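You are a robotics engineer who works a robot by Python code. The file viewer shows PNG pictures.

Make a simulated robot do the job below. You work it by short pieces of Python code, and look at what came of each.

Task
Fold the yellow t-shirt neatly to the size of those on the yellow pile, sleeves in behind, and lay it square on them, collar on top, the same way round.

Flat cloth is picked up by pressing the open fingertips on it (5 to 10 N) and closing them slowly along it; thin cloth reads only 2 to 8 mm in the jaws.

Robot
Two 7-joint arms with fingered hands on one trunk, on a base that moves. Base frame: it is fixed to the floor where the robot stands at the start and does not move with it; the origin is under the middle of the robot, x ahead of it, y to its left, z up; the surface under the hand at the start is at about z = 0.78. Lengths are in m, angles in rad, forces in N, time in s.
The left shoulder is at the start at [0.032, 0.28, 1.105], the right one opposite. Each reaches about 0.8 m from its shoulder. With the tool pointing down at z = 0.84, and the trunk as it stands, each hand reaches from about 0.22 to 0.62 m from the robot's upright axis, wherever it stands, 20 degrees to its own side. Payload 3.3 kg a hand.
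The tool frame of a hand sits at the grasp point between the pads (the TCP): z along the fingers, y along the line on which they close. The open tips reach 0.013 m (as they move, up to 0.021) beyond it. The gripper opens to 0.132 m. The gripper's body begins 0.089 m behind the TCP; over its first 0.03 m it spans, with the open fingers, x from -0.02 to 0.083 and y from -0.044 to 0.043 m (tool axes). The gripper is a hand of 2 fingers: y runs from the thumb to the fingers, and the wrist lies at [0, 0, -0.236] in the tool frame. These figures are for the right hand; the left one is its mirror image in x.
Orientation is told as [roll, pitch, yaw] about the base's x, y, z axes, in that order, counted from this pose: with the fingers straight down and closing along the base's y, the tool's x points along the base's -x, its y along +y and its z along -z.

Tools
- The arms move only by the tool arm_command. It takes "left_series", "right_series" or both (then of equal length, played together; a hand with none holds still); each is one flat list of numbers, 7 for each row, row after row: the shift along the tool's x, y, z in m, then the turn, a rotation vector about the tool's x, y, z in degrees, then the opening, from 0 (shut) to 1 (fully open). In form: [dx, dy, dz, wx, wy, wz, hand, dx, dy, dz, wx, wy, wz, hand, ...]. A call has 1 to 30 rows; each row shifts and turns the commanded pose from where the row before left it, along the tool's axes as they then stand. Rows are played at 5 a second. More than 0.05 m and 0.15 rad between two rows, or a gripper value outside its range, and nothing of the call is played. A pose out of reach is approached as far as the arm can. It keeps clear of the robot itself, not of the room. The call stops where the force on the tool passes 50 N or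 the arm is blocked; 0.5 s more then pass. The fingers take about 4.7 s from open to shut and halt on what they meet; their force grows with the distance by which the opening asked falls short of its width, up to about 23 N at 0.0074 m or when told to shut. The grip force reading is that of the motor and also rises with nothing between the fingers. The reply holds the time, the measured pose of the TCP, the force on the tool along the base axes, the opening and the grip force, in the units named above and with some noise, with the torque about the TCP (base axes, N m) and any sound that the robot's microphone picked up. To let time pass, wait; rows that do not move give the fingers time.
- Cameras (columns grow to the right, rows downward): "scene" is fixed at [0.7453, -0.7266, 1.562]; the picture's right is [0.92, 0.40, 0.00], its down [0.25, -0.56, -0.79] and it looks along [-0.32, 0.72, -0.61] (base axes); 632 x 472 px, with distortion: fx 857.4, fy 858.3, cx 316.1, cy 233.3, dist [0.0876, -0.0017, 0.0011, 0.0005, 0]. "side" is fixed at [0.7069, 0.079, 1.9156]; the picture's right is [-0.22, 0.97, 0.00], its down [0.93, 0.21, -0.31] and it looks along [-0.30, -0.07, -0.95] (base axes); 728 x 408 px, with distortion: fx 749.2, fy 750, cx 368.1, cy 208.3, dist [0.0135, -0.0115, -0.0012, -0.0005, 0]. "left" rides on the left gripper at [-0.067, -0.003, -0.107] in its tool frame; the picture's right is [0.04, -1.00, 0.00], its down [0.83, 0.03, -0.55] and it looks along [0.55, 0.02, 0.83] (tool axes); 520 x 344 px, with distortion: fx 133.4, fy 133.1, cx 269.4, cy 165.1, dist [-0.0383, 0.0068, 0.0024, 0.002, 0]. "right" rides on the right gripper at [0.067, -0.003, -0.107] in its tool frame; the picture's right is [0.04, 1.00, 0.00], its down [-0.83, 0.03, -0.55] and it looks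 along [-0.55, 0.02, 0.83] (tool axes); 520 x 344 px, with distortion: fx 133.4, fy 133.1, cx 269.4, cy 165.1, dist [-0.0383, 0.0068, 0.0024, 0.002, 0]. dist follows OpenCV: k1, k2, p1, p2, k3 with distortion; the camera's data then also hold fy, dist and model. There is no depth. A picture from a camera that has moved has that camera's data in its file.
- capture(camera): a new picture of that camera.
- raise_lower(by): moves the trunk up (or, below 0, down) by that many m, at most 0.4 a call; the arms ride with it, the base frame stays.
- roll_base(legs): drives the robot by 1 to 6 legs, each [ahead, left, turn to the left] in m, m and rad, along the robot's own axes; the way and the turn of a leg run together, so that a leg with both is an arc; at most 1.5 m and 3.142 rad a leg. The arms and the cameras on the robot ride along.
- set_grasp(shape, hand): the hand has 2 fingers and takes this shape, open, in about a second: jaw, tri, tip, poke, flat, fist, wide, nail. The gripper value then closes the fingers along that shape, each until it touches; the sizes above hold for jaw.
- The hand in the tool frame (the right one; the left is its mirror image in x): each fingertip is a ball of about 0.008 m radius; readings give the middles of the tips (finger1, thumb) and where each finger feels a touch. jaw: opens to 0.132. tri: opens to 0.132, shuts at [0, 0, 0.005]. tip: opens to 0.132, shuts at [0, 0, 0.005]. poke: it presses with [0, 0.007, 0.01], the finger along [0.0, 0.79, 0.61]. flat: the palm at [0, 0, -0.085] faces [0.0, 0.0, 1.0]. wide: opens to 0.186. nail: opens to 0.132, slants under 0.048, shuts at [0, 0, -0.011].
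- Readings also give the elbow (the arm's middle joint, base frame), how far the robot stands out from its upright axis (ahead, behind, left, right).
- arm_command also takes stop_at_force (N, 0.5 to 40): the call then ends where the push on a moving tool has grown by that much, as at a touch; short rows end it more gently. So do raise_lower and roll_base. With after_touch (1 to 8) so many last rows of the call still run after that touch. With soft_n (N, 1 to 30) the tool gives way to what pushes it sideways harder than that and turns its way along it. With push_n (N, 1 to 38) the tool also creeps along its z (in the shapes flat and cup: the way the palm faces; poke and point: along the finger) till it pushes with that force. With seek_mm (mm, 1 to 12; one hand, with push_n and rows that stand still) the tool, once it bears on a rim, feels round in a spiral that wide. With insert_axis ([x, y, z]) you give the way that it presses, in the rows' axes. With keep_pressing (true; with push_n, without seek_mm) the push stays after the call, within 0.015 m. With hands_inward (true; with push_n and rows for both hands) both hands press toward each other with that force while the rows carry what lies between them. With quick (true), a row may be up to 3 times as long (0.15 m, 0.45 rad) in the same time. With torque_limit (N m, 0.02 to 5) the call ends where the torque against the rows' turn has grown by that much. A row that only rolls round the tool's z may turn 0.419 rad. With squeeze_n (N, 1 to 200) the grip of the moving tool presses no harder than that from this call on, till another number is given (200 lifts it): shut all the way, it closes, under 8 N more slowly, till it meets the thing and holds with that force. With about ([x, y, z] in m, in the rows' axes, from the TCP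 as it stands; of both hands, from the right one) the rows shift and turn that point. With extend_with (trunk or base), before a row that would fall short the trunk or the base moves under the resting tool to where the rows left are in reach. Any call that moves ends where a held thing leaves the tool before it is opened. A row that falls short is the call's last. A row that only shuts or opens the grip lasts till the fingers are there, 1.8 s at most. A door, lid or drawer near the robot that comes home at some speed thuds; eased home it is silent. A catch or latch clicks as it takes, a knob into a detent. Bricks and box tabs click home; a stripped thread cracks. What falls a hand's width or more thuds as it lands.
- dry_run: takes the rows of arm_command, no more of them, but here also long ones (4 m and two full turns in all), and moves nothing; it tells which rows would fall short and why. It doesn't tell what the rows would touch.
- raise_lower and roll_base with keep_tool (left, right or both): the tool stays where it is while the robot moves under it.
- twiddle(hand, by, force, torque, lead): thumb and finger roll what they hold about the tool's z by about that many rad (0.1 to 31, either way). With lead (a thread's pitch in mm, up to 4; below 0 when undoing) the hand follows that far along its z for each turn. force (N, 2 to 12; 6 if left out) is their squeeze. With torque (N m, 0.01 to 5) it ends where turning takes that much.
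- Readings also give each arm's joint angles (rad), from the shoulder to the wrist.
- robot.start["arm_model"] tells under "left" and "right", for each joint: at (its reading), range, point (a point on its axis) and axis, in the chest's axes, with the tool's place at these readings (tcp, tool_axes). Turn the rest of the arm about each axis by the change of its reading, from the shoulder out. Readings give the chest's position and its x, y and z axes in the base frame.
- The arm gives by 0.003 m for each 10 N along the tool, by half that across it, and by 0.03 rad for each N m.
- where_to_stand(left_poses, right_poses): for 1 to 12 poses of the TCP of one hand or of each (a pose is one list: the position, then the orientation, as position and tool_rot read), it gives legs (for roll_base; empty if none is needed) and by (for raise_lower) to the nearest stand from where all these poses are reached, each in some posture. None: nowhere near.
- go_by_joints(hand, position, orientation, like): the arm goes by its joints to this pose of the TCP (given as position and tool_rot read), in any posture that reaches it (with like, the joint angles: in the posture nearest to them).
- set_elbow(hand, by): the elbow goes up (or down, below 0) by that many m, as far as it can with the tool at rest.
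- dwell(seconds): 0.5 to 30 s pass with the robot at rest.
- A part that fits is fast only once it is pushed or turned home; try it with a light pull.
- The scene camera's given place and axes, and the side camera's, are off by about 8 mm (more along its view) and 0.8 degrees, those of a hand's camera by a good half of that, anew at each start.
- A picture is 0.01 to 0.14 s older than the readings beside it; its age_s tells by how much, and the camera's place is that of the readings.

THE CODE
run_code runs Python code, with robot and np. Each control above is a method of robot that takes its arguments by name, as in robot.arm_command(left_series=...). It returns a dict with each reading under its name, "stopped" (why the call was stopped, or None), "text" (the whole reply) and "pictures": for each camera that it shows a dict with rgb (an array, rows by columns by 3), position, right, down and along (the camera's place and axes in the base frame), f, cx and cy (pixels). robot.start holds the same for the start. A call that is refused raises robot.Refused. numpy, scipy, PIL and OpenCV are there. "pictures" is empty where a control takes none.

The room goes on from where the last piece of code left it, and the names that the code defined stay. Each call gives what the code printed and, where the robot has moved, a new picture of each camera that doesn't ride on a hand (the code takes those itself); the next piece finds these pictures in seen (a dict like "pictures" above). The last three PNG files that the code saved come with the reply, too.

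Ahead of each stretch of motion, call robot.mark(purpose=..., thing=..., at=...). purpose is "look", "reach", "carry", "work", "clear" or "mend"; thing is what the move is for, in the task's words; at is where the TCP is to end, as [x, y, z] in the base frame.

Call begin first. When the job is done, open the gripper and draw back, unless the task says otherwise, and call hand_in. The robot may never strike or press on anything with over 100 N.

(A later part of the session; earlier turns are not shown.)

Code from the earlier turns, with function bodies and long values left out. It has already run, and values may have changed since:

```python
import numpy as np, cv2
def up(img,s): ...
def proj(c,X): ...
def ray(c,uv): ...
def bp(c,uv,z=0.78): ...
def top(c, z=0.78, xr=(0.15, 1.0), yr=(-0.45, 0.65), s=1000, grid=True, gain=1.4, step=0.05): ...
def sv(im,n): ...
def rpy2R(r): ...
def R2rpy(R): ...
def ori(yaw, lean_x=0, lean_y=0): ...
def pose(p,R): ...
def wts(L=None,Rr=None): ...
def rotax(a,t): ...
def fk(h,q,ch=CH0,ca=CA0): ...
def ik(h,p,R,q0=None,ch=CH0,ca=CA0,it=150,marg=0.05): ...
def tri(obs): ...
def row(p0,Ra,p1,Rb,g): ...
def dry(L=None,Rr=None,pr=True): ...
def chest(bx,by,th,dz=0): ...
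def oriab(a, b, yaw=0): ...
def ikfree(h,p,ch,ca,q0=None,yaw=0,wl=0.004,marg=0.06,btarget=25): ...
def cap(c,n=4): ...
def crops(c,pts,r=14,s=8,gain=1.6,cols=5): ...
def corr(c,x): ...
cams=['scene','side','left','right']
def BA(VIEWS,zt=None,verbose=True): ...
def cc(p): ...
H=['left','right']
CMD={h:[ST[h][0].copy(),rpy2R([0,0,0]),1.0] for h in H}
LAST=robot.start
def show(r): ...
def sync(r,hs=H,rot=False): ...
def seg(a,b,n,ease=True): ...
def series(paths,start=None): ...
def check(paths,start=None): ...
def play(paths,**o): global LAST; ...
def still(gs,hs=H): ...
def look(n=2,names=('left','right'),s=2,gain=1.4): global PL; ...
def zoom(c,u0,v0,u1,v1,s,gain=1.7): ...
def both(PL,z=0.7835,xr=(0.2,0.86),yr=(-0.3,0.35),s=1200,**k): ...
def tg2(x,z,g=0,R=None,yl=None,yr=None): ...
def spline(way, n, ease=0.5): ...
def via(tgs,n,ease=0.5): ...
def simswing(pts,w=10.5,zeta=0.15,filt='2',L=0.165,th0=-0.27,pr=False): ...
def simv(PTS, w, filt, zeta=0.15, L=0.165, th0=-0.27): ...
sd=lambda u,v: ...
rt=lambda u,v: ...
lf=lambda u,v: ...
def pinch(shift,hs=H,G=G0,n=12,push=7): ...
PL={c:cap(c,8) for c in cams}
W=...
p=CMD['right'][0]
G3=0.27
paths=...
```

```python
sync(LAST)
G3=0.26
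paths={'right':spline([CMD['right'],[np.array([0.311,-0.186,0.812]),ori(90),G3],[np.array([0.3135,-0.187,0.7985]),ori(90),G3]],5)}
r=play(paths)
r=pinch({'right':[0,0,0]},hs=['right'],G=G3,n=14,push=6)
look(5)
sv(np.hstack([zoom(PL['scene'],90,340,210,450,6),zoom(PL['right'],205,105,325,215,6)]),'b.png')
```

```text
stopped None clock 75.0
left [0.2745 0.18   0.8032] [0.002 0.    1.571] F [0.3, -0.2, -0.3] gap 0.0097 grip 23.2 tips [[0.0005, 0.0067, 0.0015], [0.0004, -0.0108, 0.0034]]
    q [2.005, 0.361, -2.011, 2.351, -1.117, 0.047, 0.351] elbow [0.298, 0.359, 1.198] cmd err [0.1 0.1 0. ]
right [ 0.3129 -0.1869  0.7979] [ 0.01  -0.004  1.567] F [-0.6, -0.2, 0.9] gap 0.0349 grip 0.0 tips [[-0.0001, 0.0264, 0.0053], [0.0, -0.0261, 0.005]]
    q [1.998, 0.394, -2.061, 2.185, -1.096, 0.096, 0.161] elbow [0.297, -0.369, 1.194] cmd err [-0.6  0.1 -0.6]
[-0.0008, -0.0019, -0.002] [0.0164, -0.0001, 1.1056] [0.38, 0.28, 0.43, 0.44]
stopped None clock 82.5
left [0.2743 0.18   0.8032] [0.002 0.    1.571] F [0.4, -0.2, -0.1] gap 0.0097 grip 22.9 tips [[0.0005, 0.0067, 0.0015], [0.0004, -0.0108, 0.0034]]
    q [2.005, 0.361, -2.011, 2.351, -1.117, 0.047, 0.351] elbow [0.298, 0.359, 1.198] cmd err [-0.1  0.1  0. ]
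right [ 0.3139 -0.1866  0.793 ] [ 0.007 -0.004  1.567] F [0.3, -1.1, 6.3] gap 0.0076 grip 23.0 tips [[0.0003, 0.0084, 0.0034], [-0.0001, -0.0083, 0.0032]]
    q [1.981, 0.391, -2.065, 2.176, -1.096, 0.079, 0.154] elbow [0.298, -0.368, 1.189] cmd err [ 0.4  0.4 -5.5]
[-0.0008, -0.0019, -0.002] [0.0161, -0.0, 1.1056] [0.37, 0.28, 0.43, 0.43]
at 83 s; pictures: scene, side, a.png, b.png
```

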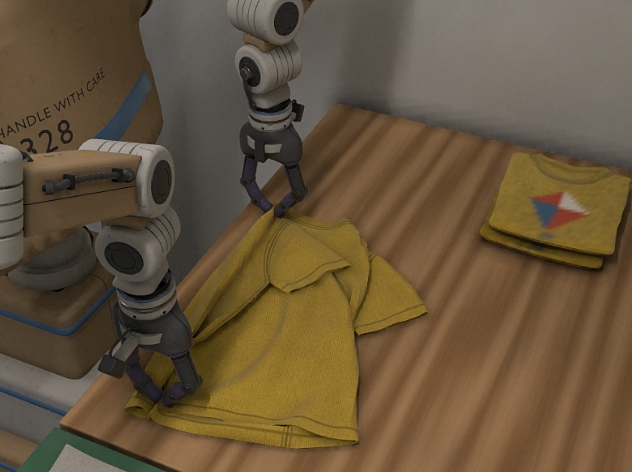

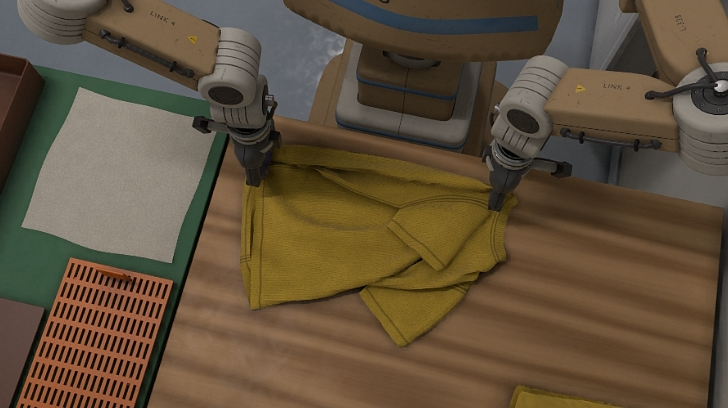

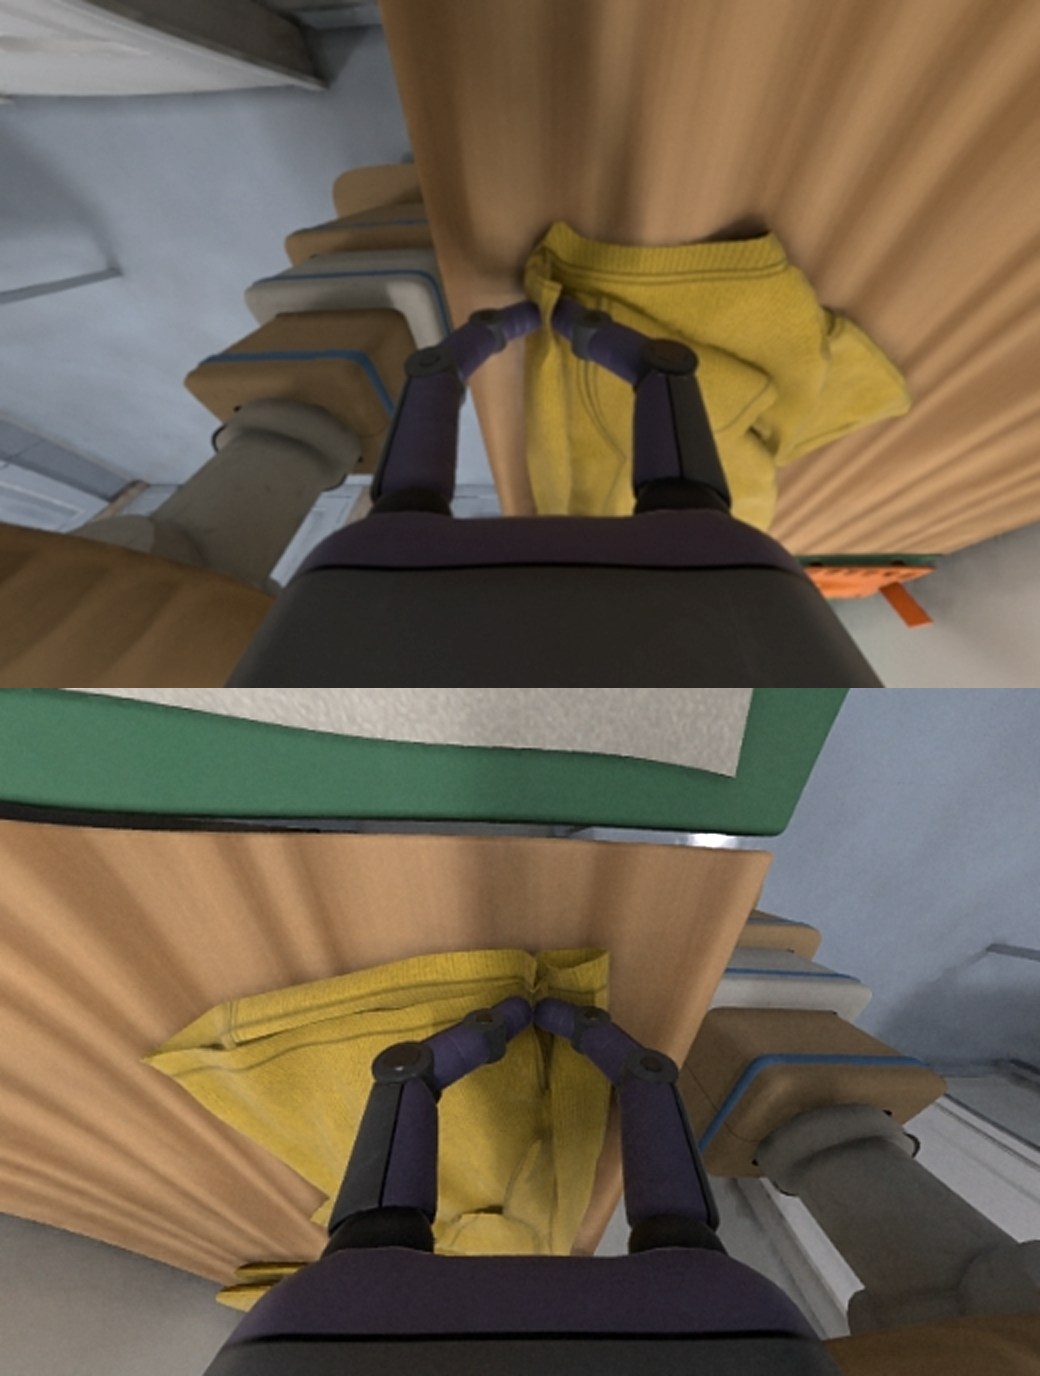

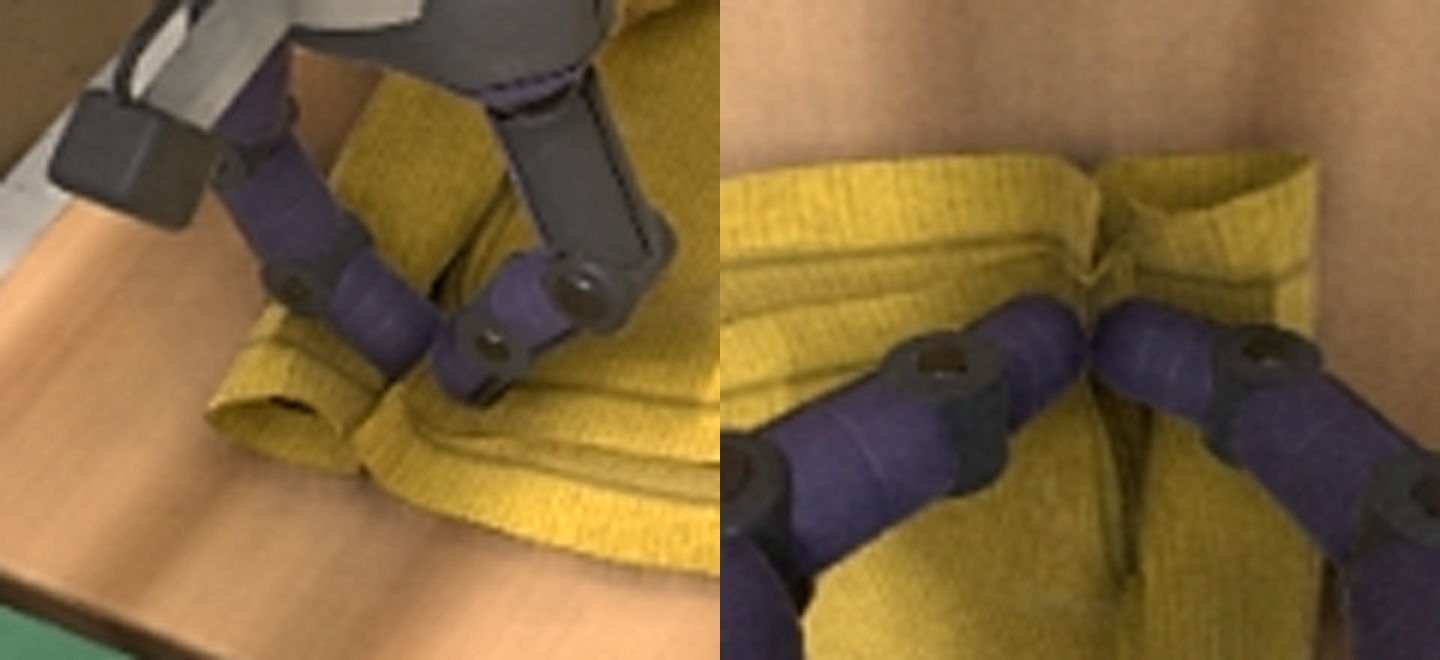

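```python
sync(LAST)
robot.mark(purpose='mend',thing='yellow t-shirt: raise the hem corner to unroll the hem',at=[0.29,-0.19,0.875])
paths={'right':seg(CMD['right'],[np.array([0.295,-0.19,0.875]),ori(90),0],7)}
r=play(paths)
look(5)
sv(np.hstack([zoom(PL['scene'],70,290,230,450,5),zoom(PL['right'],185,75,345,235,5)]),'b.png')
```

```text
stopped None clock 84.3
left [0.2743 0.1799 0.8032] [0.002 0.    1.571] F [0.3, -0.2, -0.1] gap 0.0097 grip 23.1 tips [[0.0005, 0.0067, 0.0015], [0.0004, -0.0108, 0.0034]]
    q [2.005, 0.361, -2.011, 2.349, -1.117, 0.049, 0.351] elbow [0.298, 0.359, 1.198] cmd err [ 0.  -0.1  0. ]
right [ 0.2949 -0.1902  0.8729] [ 0.007 -0.005  1.567] F [-0.2, 0.6, -0.2] gap 0.0076 grip 22.9 tips [[0.0003, 0.0084, 0.0034], [-0.0001, -0.0083, 0.0032]]
    q [2.19, 0.464, -1.918, 2.309, -1.168, 0.318, 0.255] elbow [0.268, -0.387, 1.243] cmd err [-0.1 -0.2 -2.1]
[-0.0008, -0.0019, -0.002] [0.0161, -0.0001, 1.1056] [0.37, 0.28, 0.43, 0.45]
at 85 s; pictures: scene, side, a.png, b.png
```

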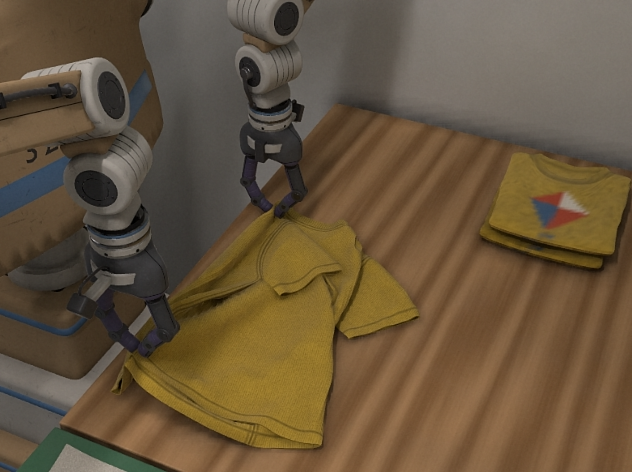

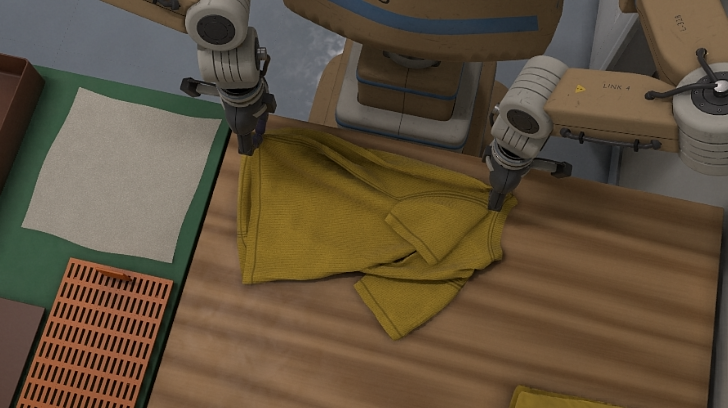

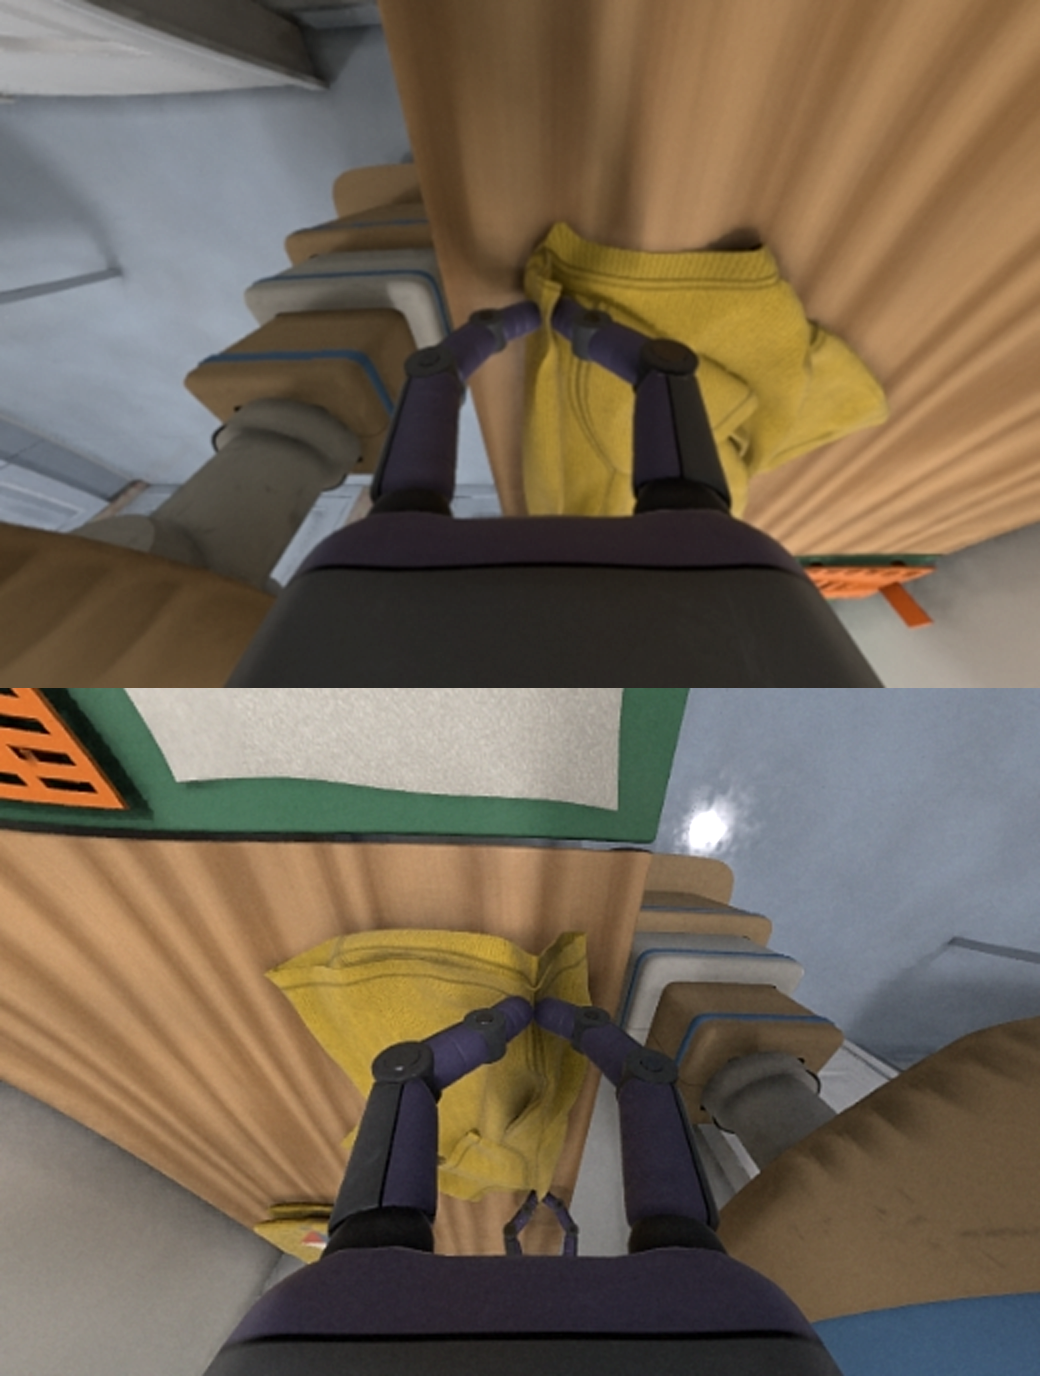

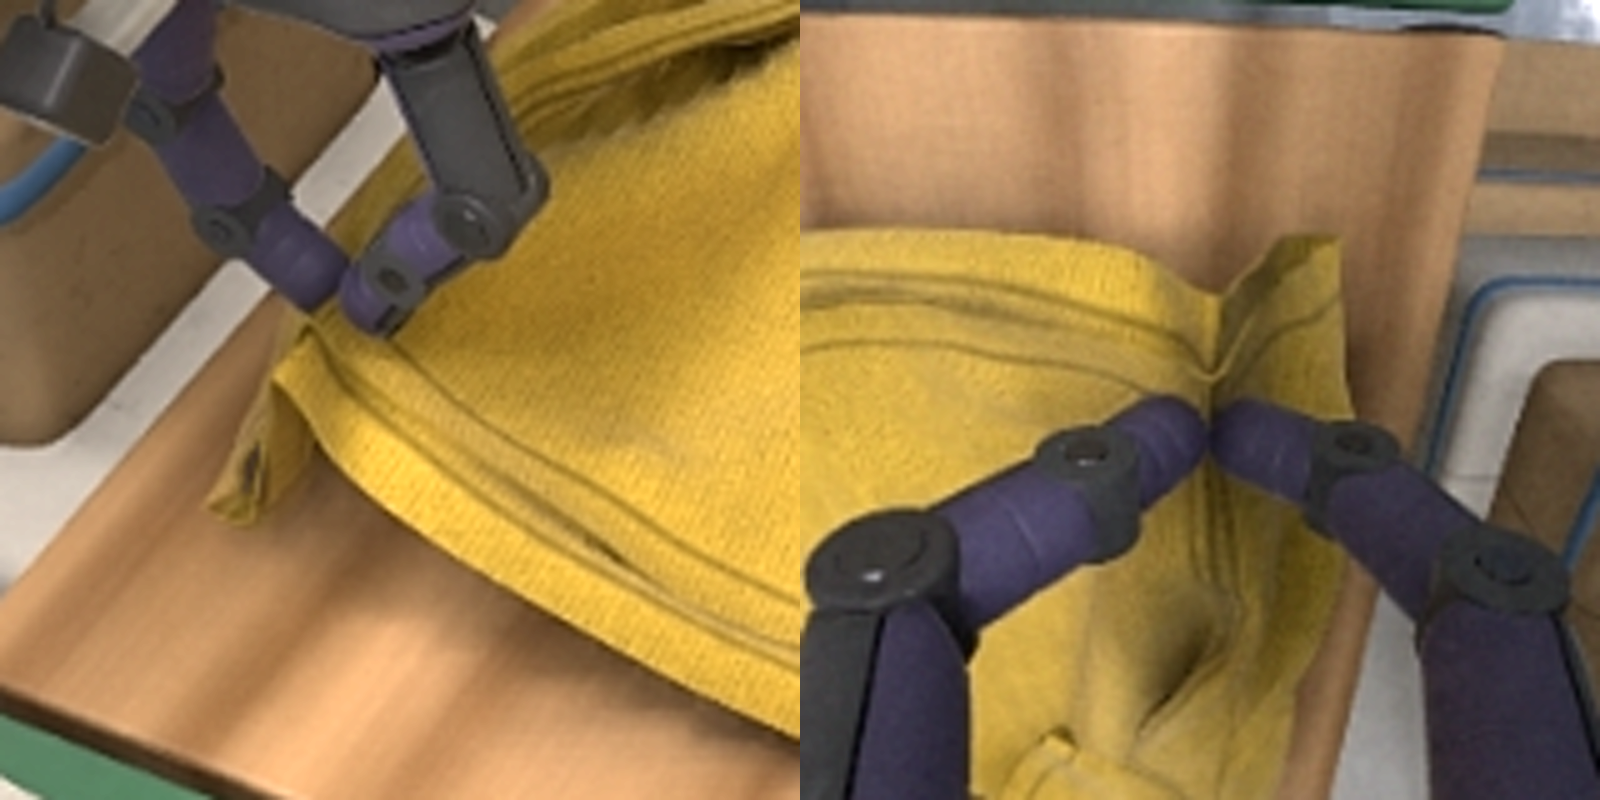

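```python
PL={c:cap(c,10) for c in cams}
kw=dict(xr=(0.36,0.56),yr=(-0.24,-0.08),s=3200,step=0.02)
sv(np.hstack([top(cc(PL['scene']),0.783,**kw),top(cc(PL['right']),0.783,**kw),top(cc(PL['side']),0.783,**kw)]),'a.png')
sv(zoom(PL['scene'],190,380,350,465,9,1.8),'b.png')
sv(both(PL,xr=(0.2,0.62),yr=(-0.27,0.27),s=1450,step=0.02),'c.png')
```

```text
at 85 s; pictures: a.png, b.png, c.png
```

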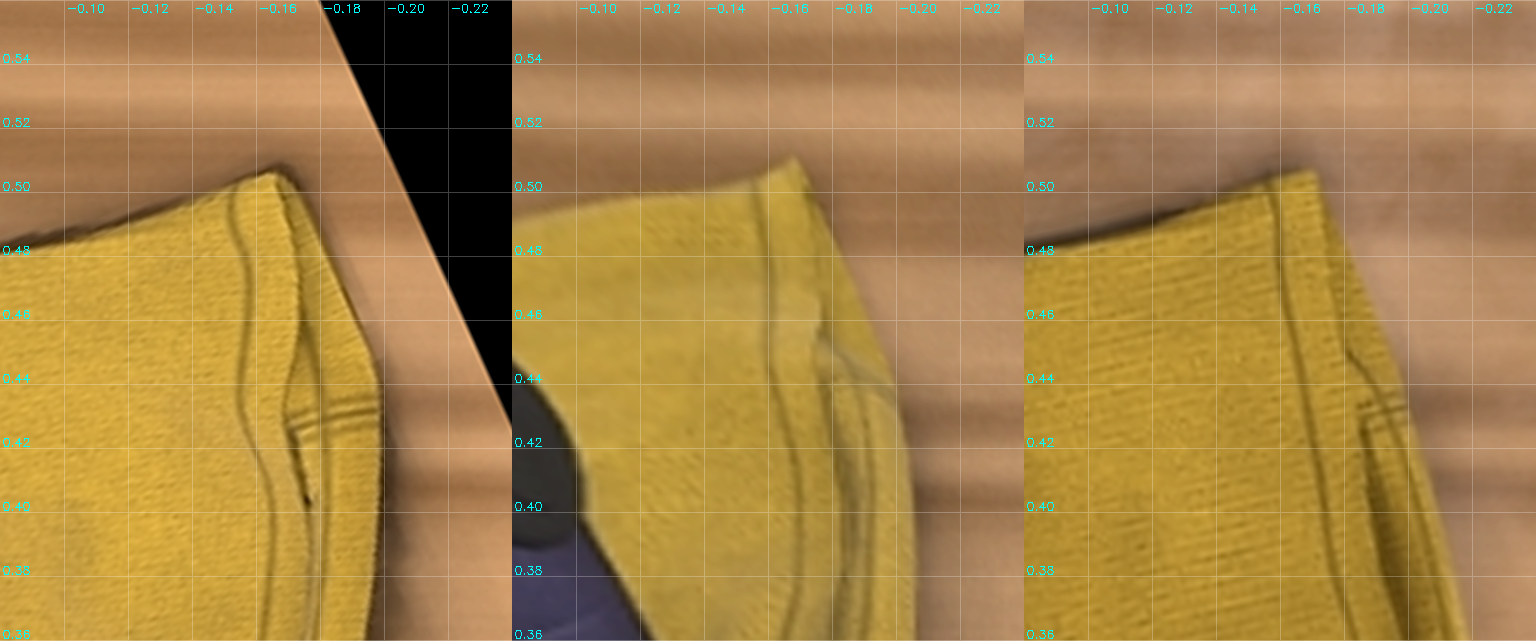

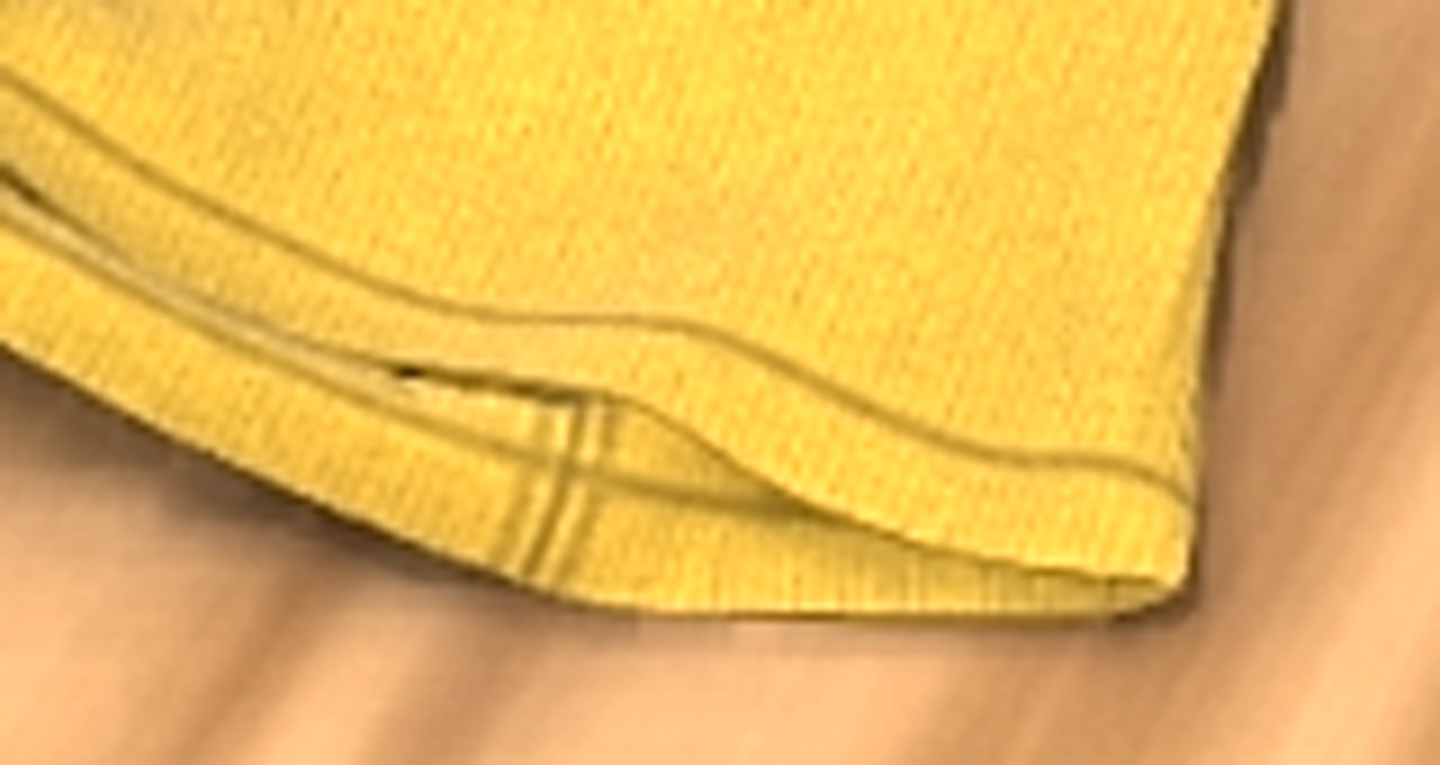

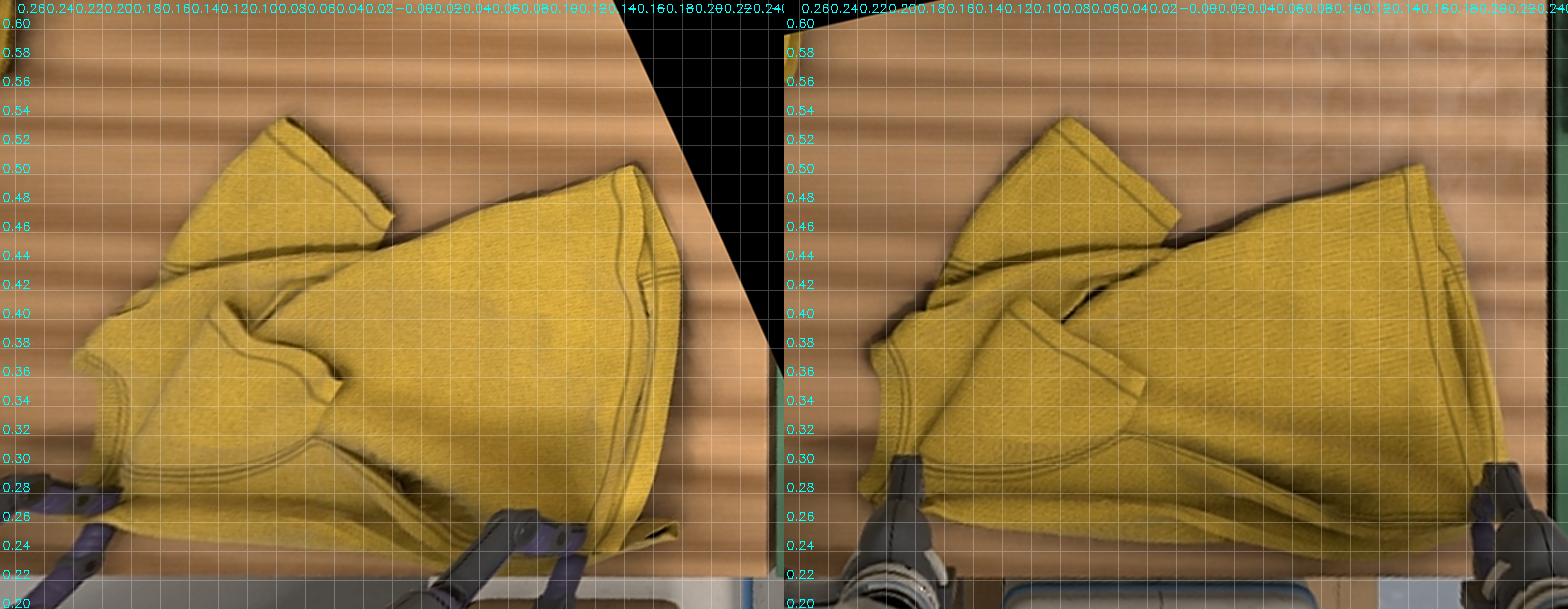

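```python
sync(LAST)
robot.mark(purpose='reach',thing='yellow t-shirt: far sleeve tip and far seam end',at=[0.512,0.092,0.80])
pl=CMD['left'][0].copy(); pr=CMD['right'][0].copy()
GL=0.27
Lp=[[pl+[0,0,dz],ori(90),g] for dz,g in ((0,0.06),(0,0.12),(0.002,0.18),(0.01,0.23),(0.024,GL))]
Lp+=spline([Lp[-1],[np.array([0.33,0.165,0.86]),ori(90),GL],[np.array([0.46,0.11,0.85]),ori(90),GL],[np.array([0.512,0.092,0.82]),ori(90),GL]],12)
Rp=[[pr+[dx,0,dz],ori(90),g] for dx,dz,g in ((0.003,-0.012,0),(0.008,-0.03,0.03),(0.012,-0.042,0.09),(0.014,-0.046,0.15),(0.015,-0.044,0.21),(0.016,-0.036,0.25))]
Rp+=spline([Rp[-1],[np.array([0.35,-0.195,0.855]),ori(95,0,8),GL],[np.array([0.42,-0.2,0.845]),ori(100,0,18),GL],[np.array([0.435,-0.203,0.822]),ori(102,0,20),GL]],11)
paths={'left':Lp,'right':Rp}
if check(paths):
    r=play(paths)
    look(6)
    kw=dict(xr=(0.36,0.56),yr=(-0.24,-0.08),s=3200,step=0.02)
    sv(np.hstack([top(cc(PL['scene']),0.783,**kw),top(cc(PL['right']),0.783,**kw),top(cc(PL['side']),0.783,**kw)]),'b.png')
    kw=dict(xr=(0.40,0.60),yr=(0.02,0.18),s=3200,step=0.02)
    sv(np.hstack([top(cc(PL['scene']),0.784,**kw),top(cc(PL['left']),0.784,**kw),top(cc(PL['side']),0.784,**kw)]),'c.png')
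```

```text
left_series 17 max step 0.0291 0.0
right_series 17 max step 0.0187 0.052
every row is in reach
stopped None clock 89.1
left [0.5124 0.0917 0.8191] [ 0.002 -0.002  1.571] F [0.1, 0.3, -0.1] gap 0.0338 grip 0.2 tips [[0.0008, 0.0257, 0.0069], [0.0009, -0.0267, 0.0054]]
    q [1.876, -0.267, -2.409, 0.73, -1.063, 0.812, -0.461] elbow [0.305, 0.185, 1.153] cmd err [ 0.4 -0.3 -0.9]
right [ 0.434  -0.2035  0.8215] [-0.068 -0.342  1.789] F [-0.6, 0.2, 0.2] gap 0.0346 grip 0.0 tips [[-0.0001, 0.026, 0.0046], [0.0004, -0.0274, 0.0048]]
    q [1.944, 0.632, -2.068, 1.681, -0.92, 0.387, -0.66] elbow [0.274, -0.432, 1.17] cmd err [-1.  -0.5 -0.5]
[-0.0008, -0.0019, -0.002] [0.0174, -0.0014, 1.1054] [0.58, 0.28, 0.34, 0.51]
at 89 s; pictures: scene, side, a.png, b.png, c.png
```

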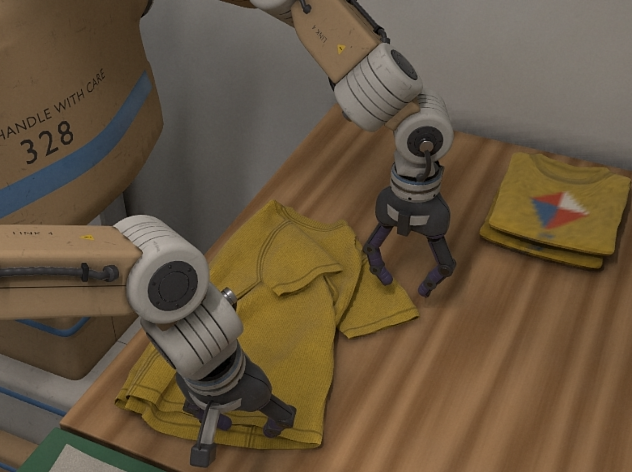

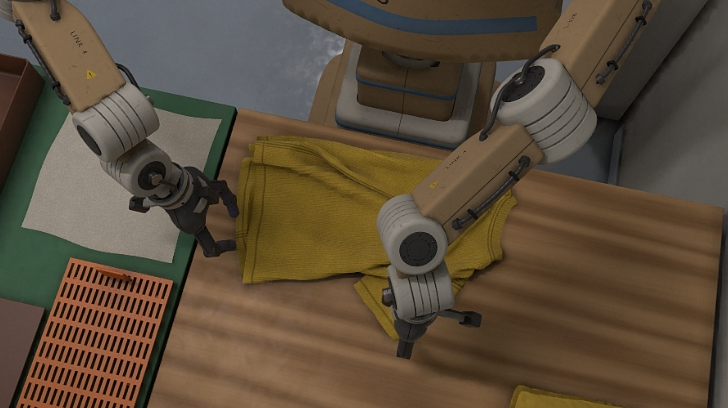

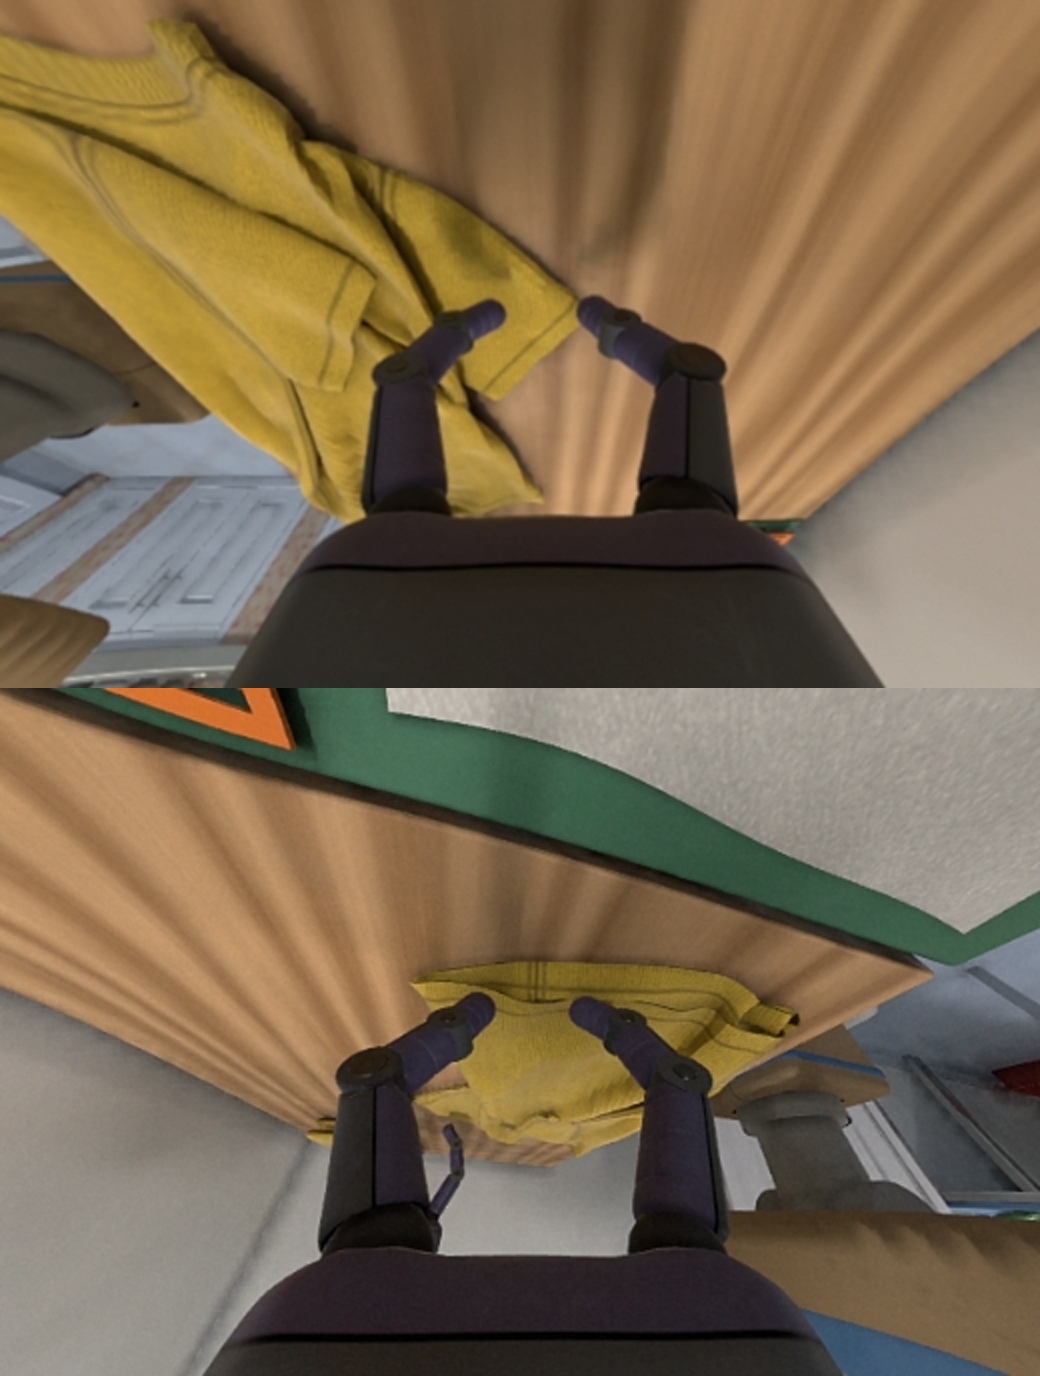

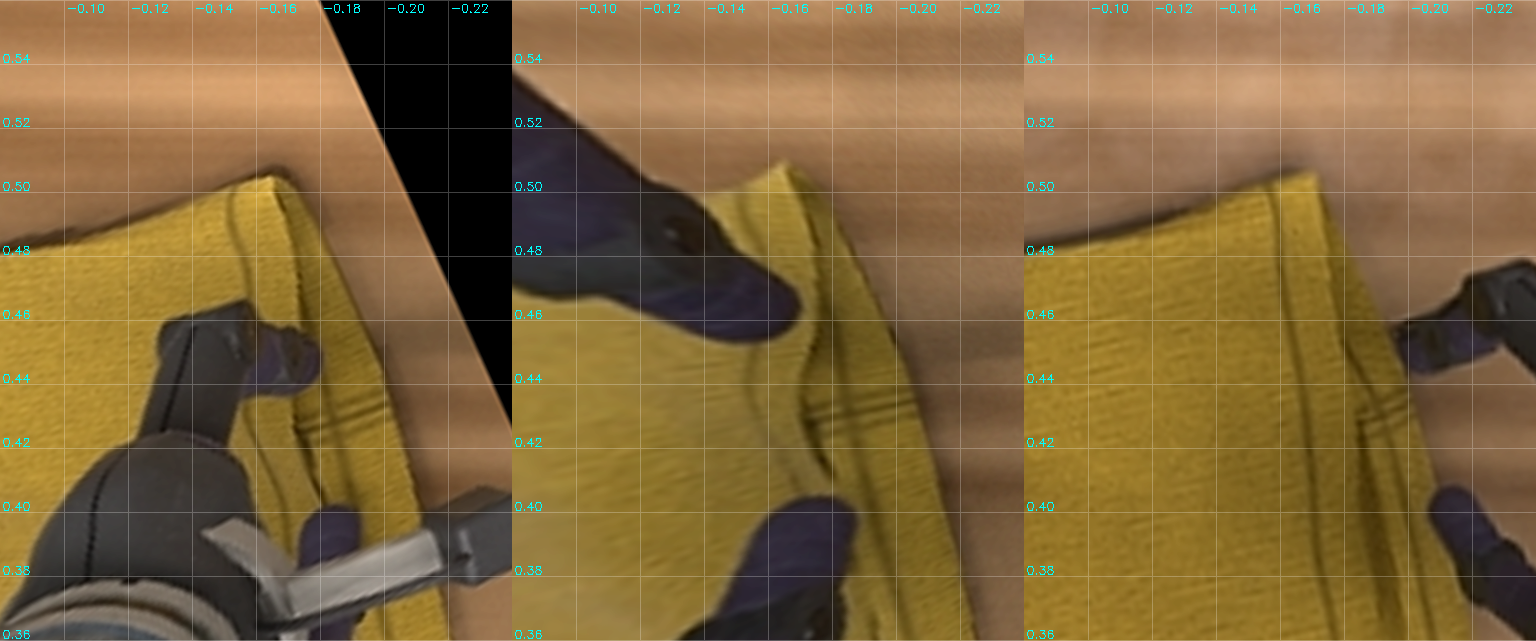

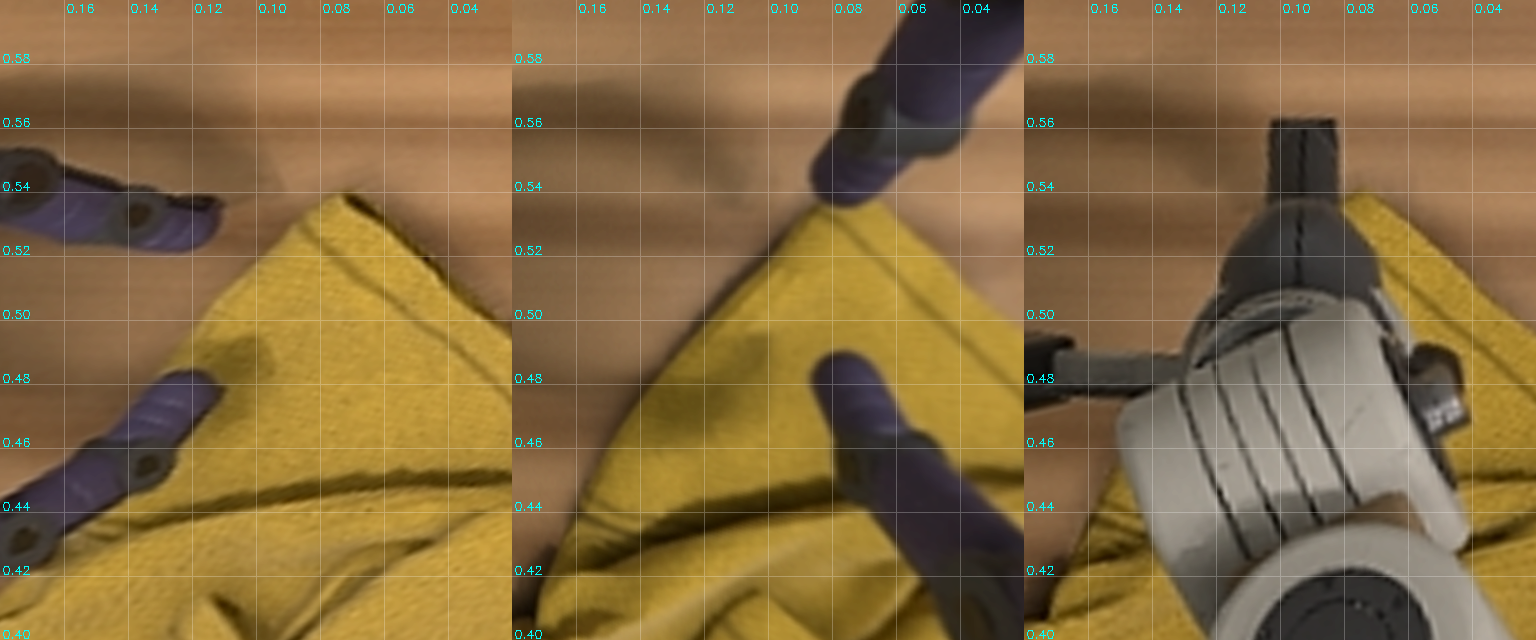

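```python
sync(LAST)
Rz=lambda d:rotax([0,0,1],np.radians(d))
RR=Rz(15)@ori(90,0,20)
paths={'left':spline([CMD['left'],[np.array([0.508,0.081,0.81]),ori(90),GL],[np.array([0.507,0.080,0.7975]),ori(90),GL]],6),
       'right':spline([CMD['right'],[np.array([0.4335,-0.204,0.805]),RR,GL],[np.array([0.4328,-0.1995,0.796]),RR,GL]],6)}
r=play(paths)
r=pinch({h:[0,0,0] for h in H},G=GL,n=14,push=6)
look(5)
sv(np.hstack([zoom(PL['left'],205,105,325,215,6),zoom(PL['right'],205,105,325,215,6)]),'b.png')
sv(zoom(PL['scene'],170,250,450,472,4),'c.png')
```

```text
stopped None clock 90.7
left [0.5073 0.0806 0.798 ] [ 0.004 -0.002  1.571] F [0.2, 0.3, 0.1] gap 0.0338 grip 0.0 tips [[0.0008, 0.0257, 0.0069], [0.0009, -0.0267, 0.0054]]
    q [1.831, -0.29, -2.403, 0.717, -1.045, 0.775, -0.433] elbow [0.304, 0.179, 1.139] cmd err [0.3 0.6 0.5]
right [ 0.4337 -0.1996  0.7957] [ 0.007 -0.347  1.833] F [-0.7, 0.2, 0.2] gap 0.0346 grip 0.1 tips [[-0.0001, 0.026, 0.0046], [0.0004, -0.0274, 0.0048]]
    q [1.897, 0.534, -2.14, 1.543, -0.89, 0.49, -0.747] elbow [0.29, -0.408, 1.16] cmd err [ 0.9 -0.1 -0.3]
[-0.0008, -0.0019, -0.002] [0.0176, -0.0013, 1.1048] [0.57, 0.28, 0.34, 0.48]
stopped None clock 98.7
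left [0.5074 0.0802 0.7931] [ 0.    -0.002  1.572] F [-0.3, 1.4, 5.6] gap 0.009 grip 22.9 tips [[-0.0006, 0.0078, 0.0031], [-0.0007, -0.0091, 0.0034]]
    q [1.815, -0.295, -2.414, 0.702, -1.037, 0.775, -0.429] elbow [0.304, 0.177, 1.134] cmd err [ 0.4  0.2 -4.4]
right [ 0.4331 -0.1976  0.7924] [ 0.002 -0.347  1.834] F [0.5, -1.1, 6.7] gap 0.0079 grip 23.1 tips [[0.0011, 0.0081, 0.0032], [0.0008, -0.0092, 0.0031]]
    q [1.885, 0.531, -2.135, 1.541, -0.887, 0.48, -0.745] elbow [0.291, -0.407, 1.157] cmd err [ 0.3  1.9 -3.6]
[-0.0008, -0.0019, -0.002] [0.0166, -0.0014, 1.1049] [0.56, 0.28, 0.34, 0.48]
at 99 s; pictures: scene, side, a.png, b.png, c.png
```

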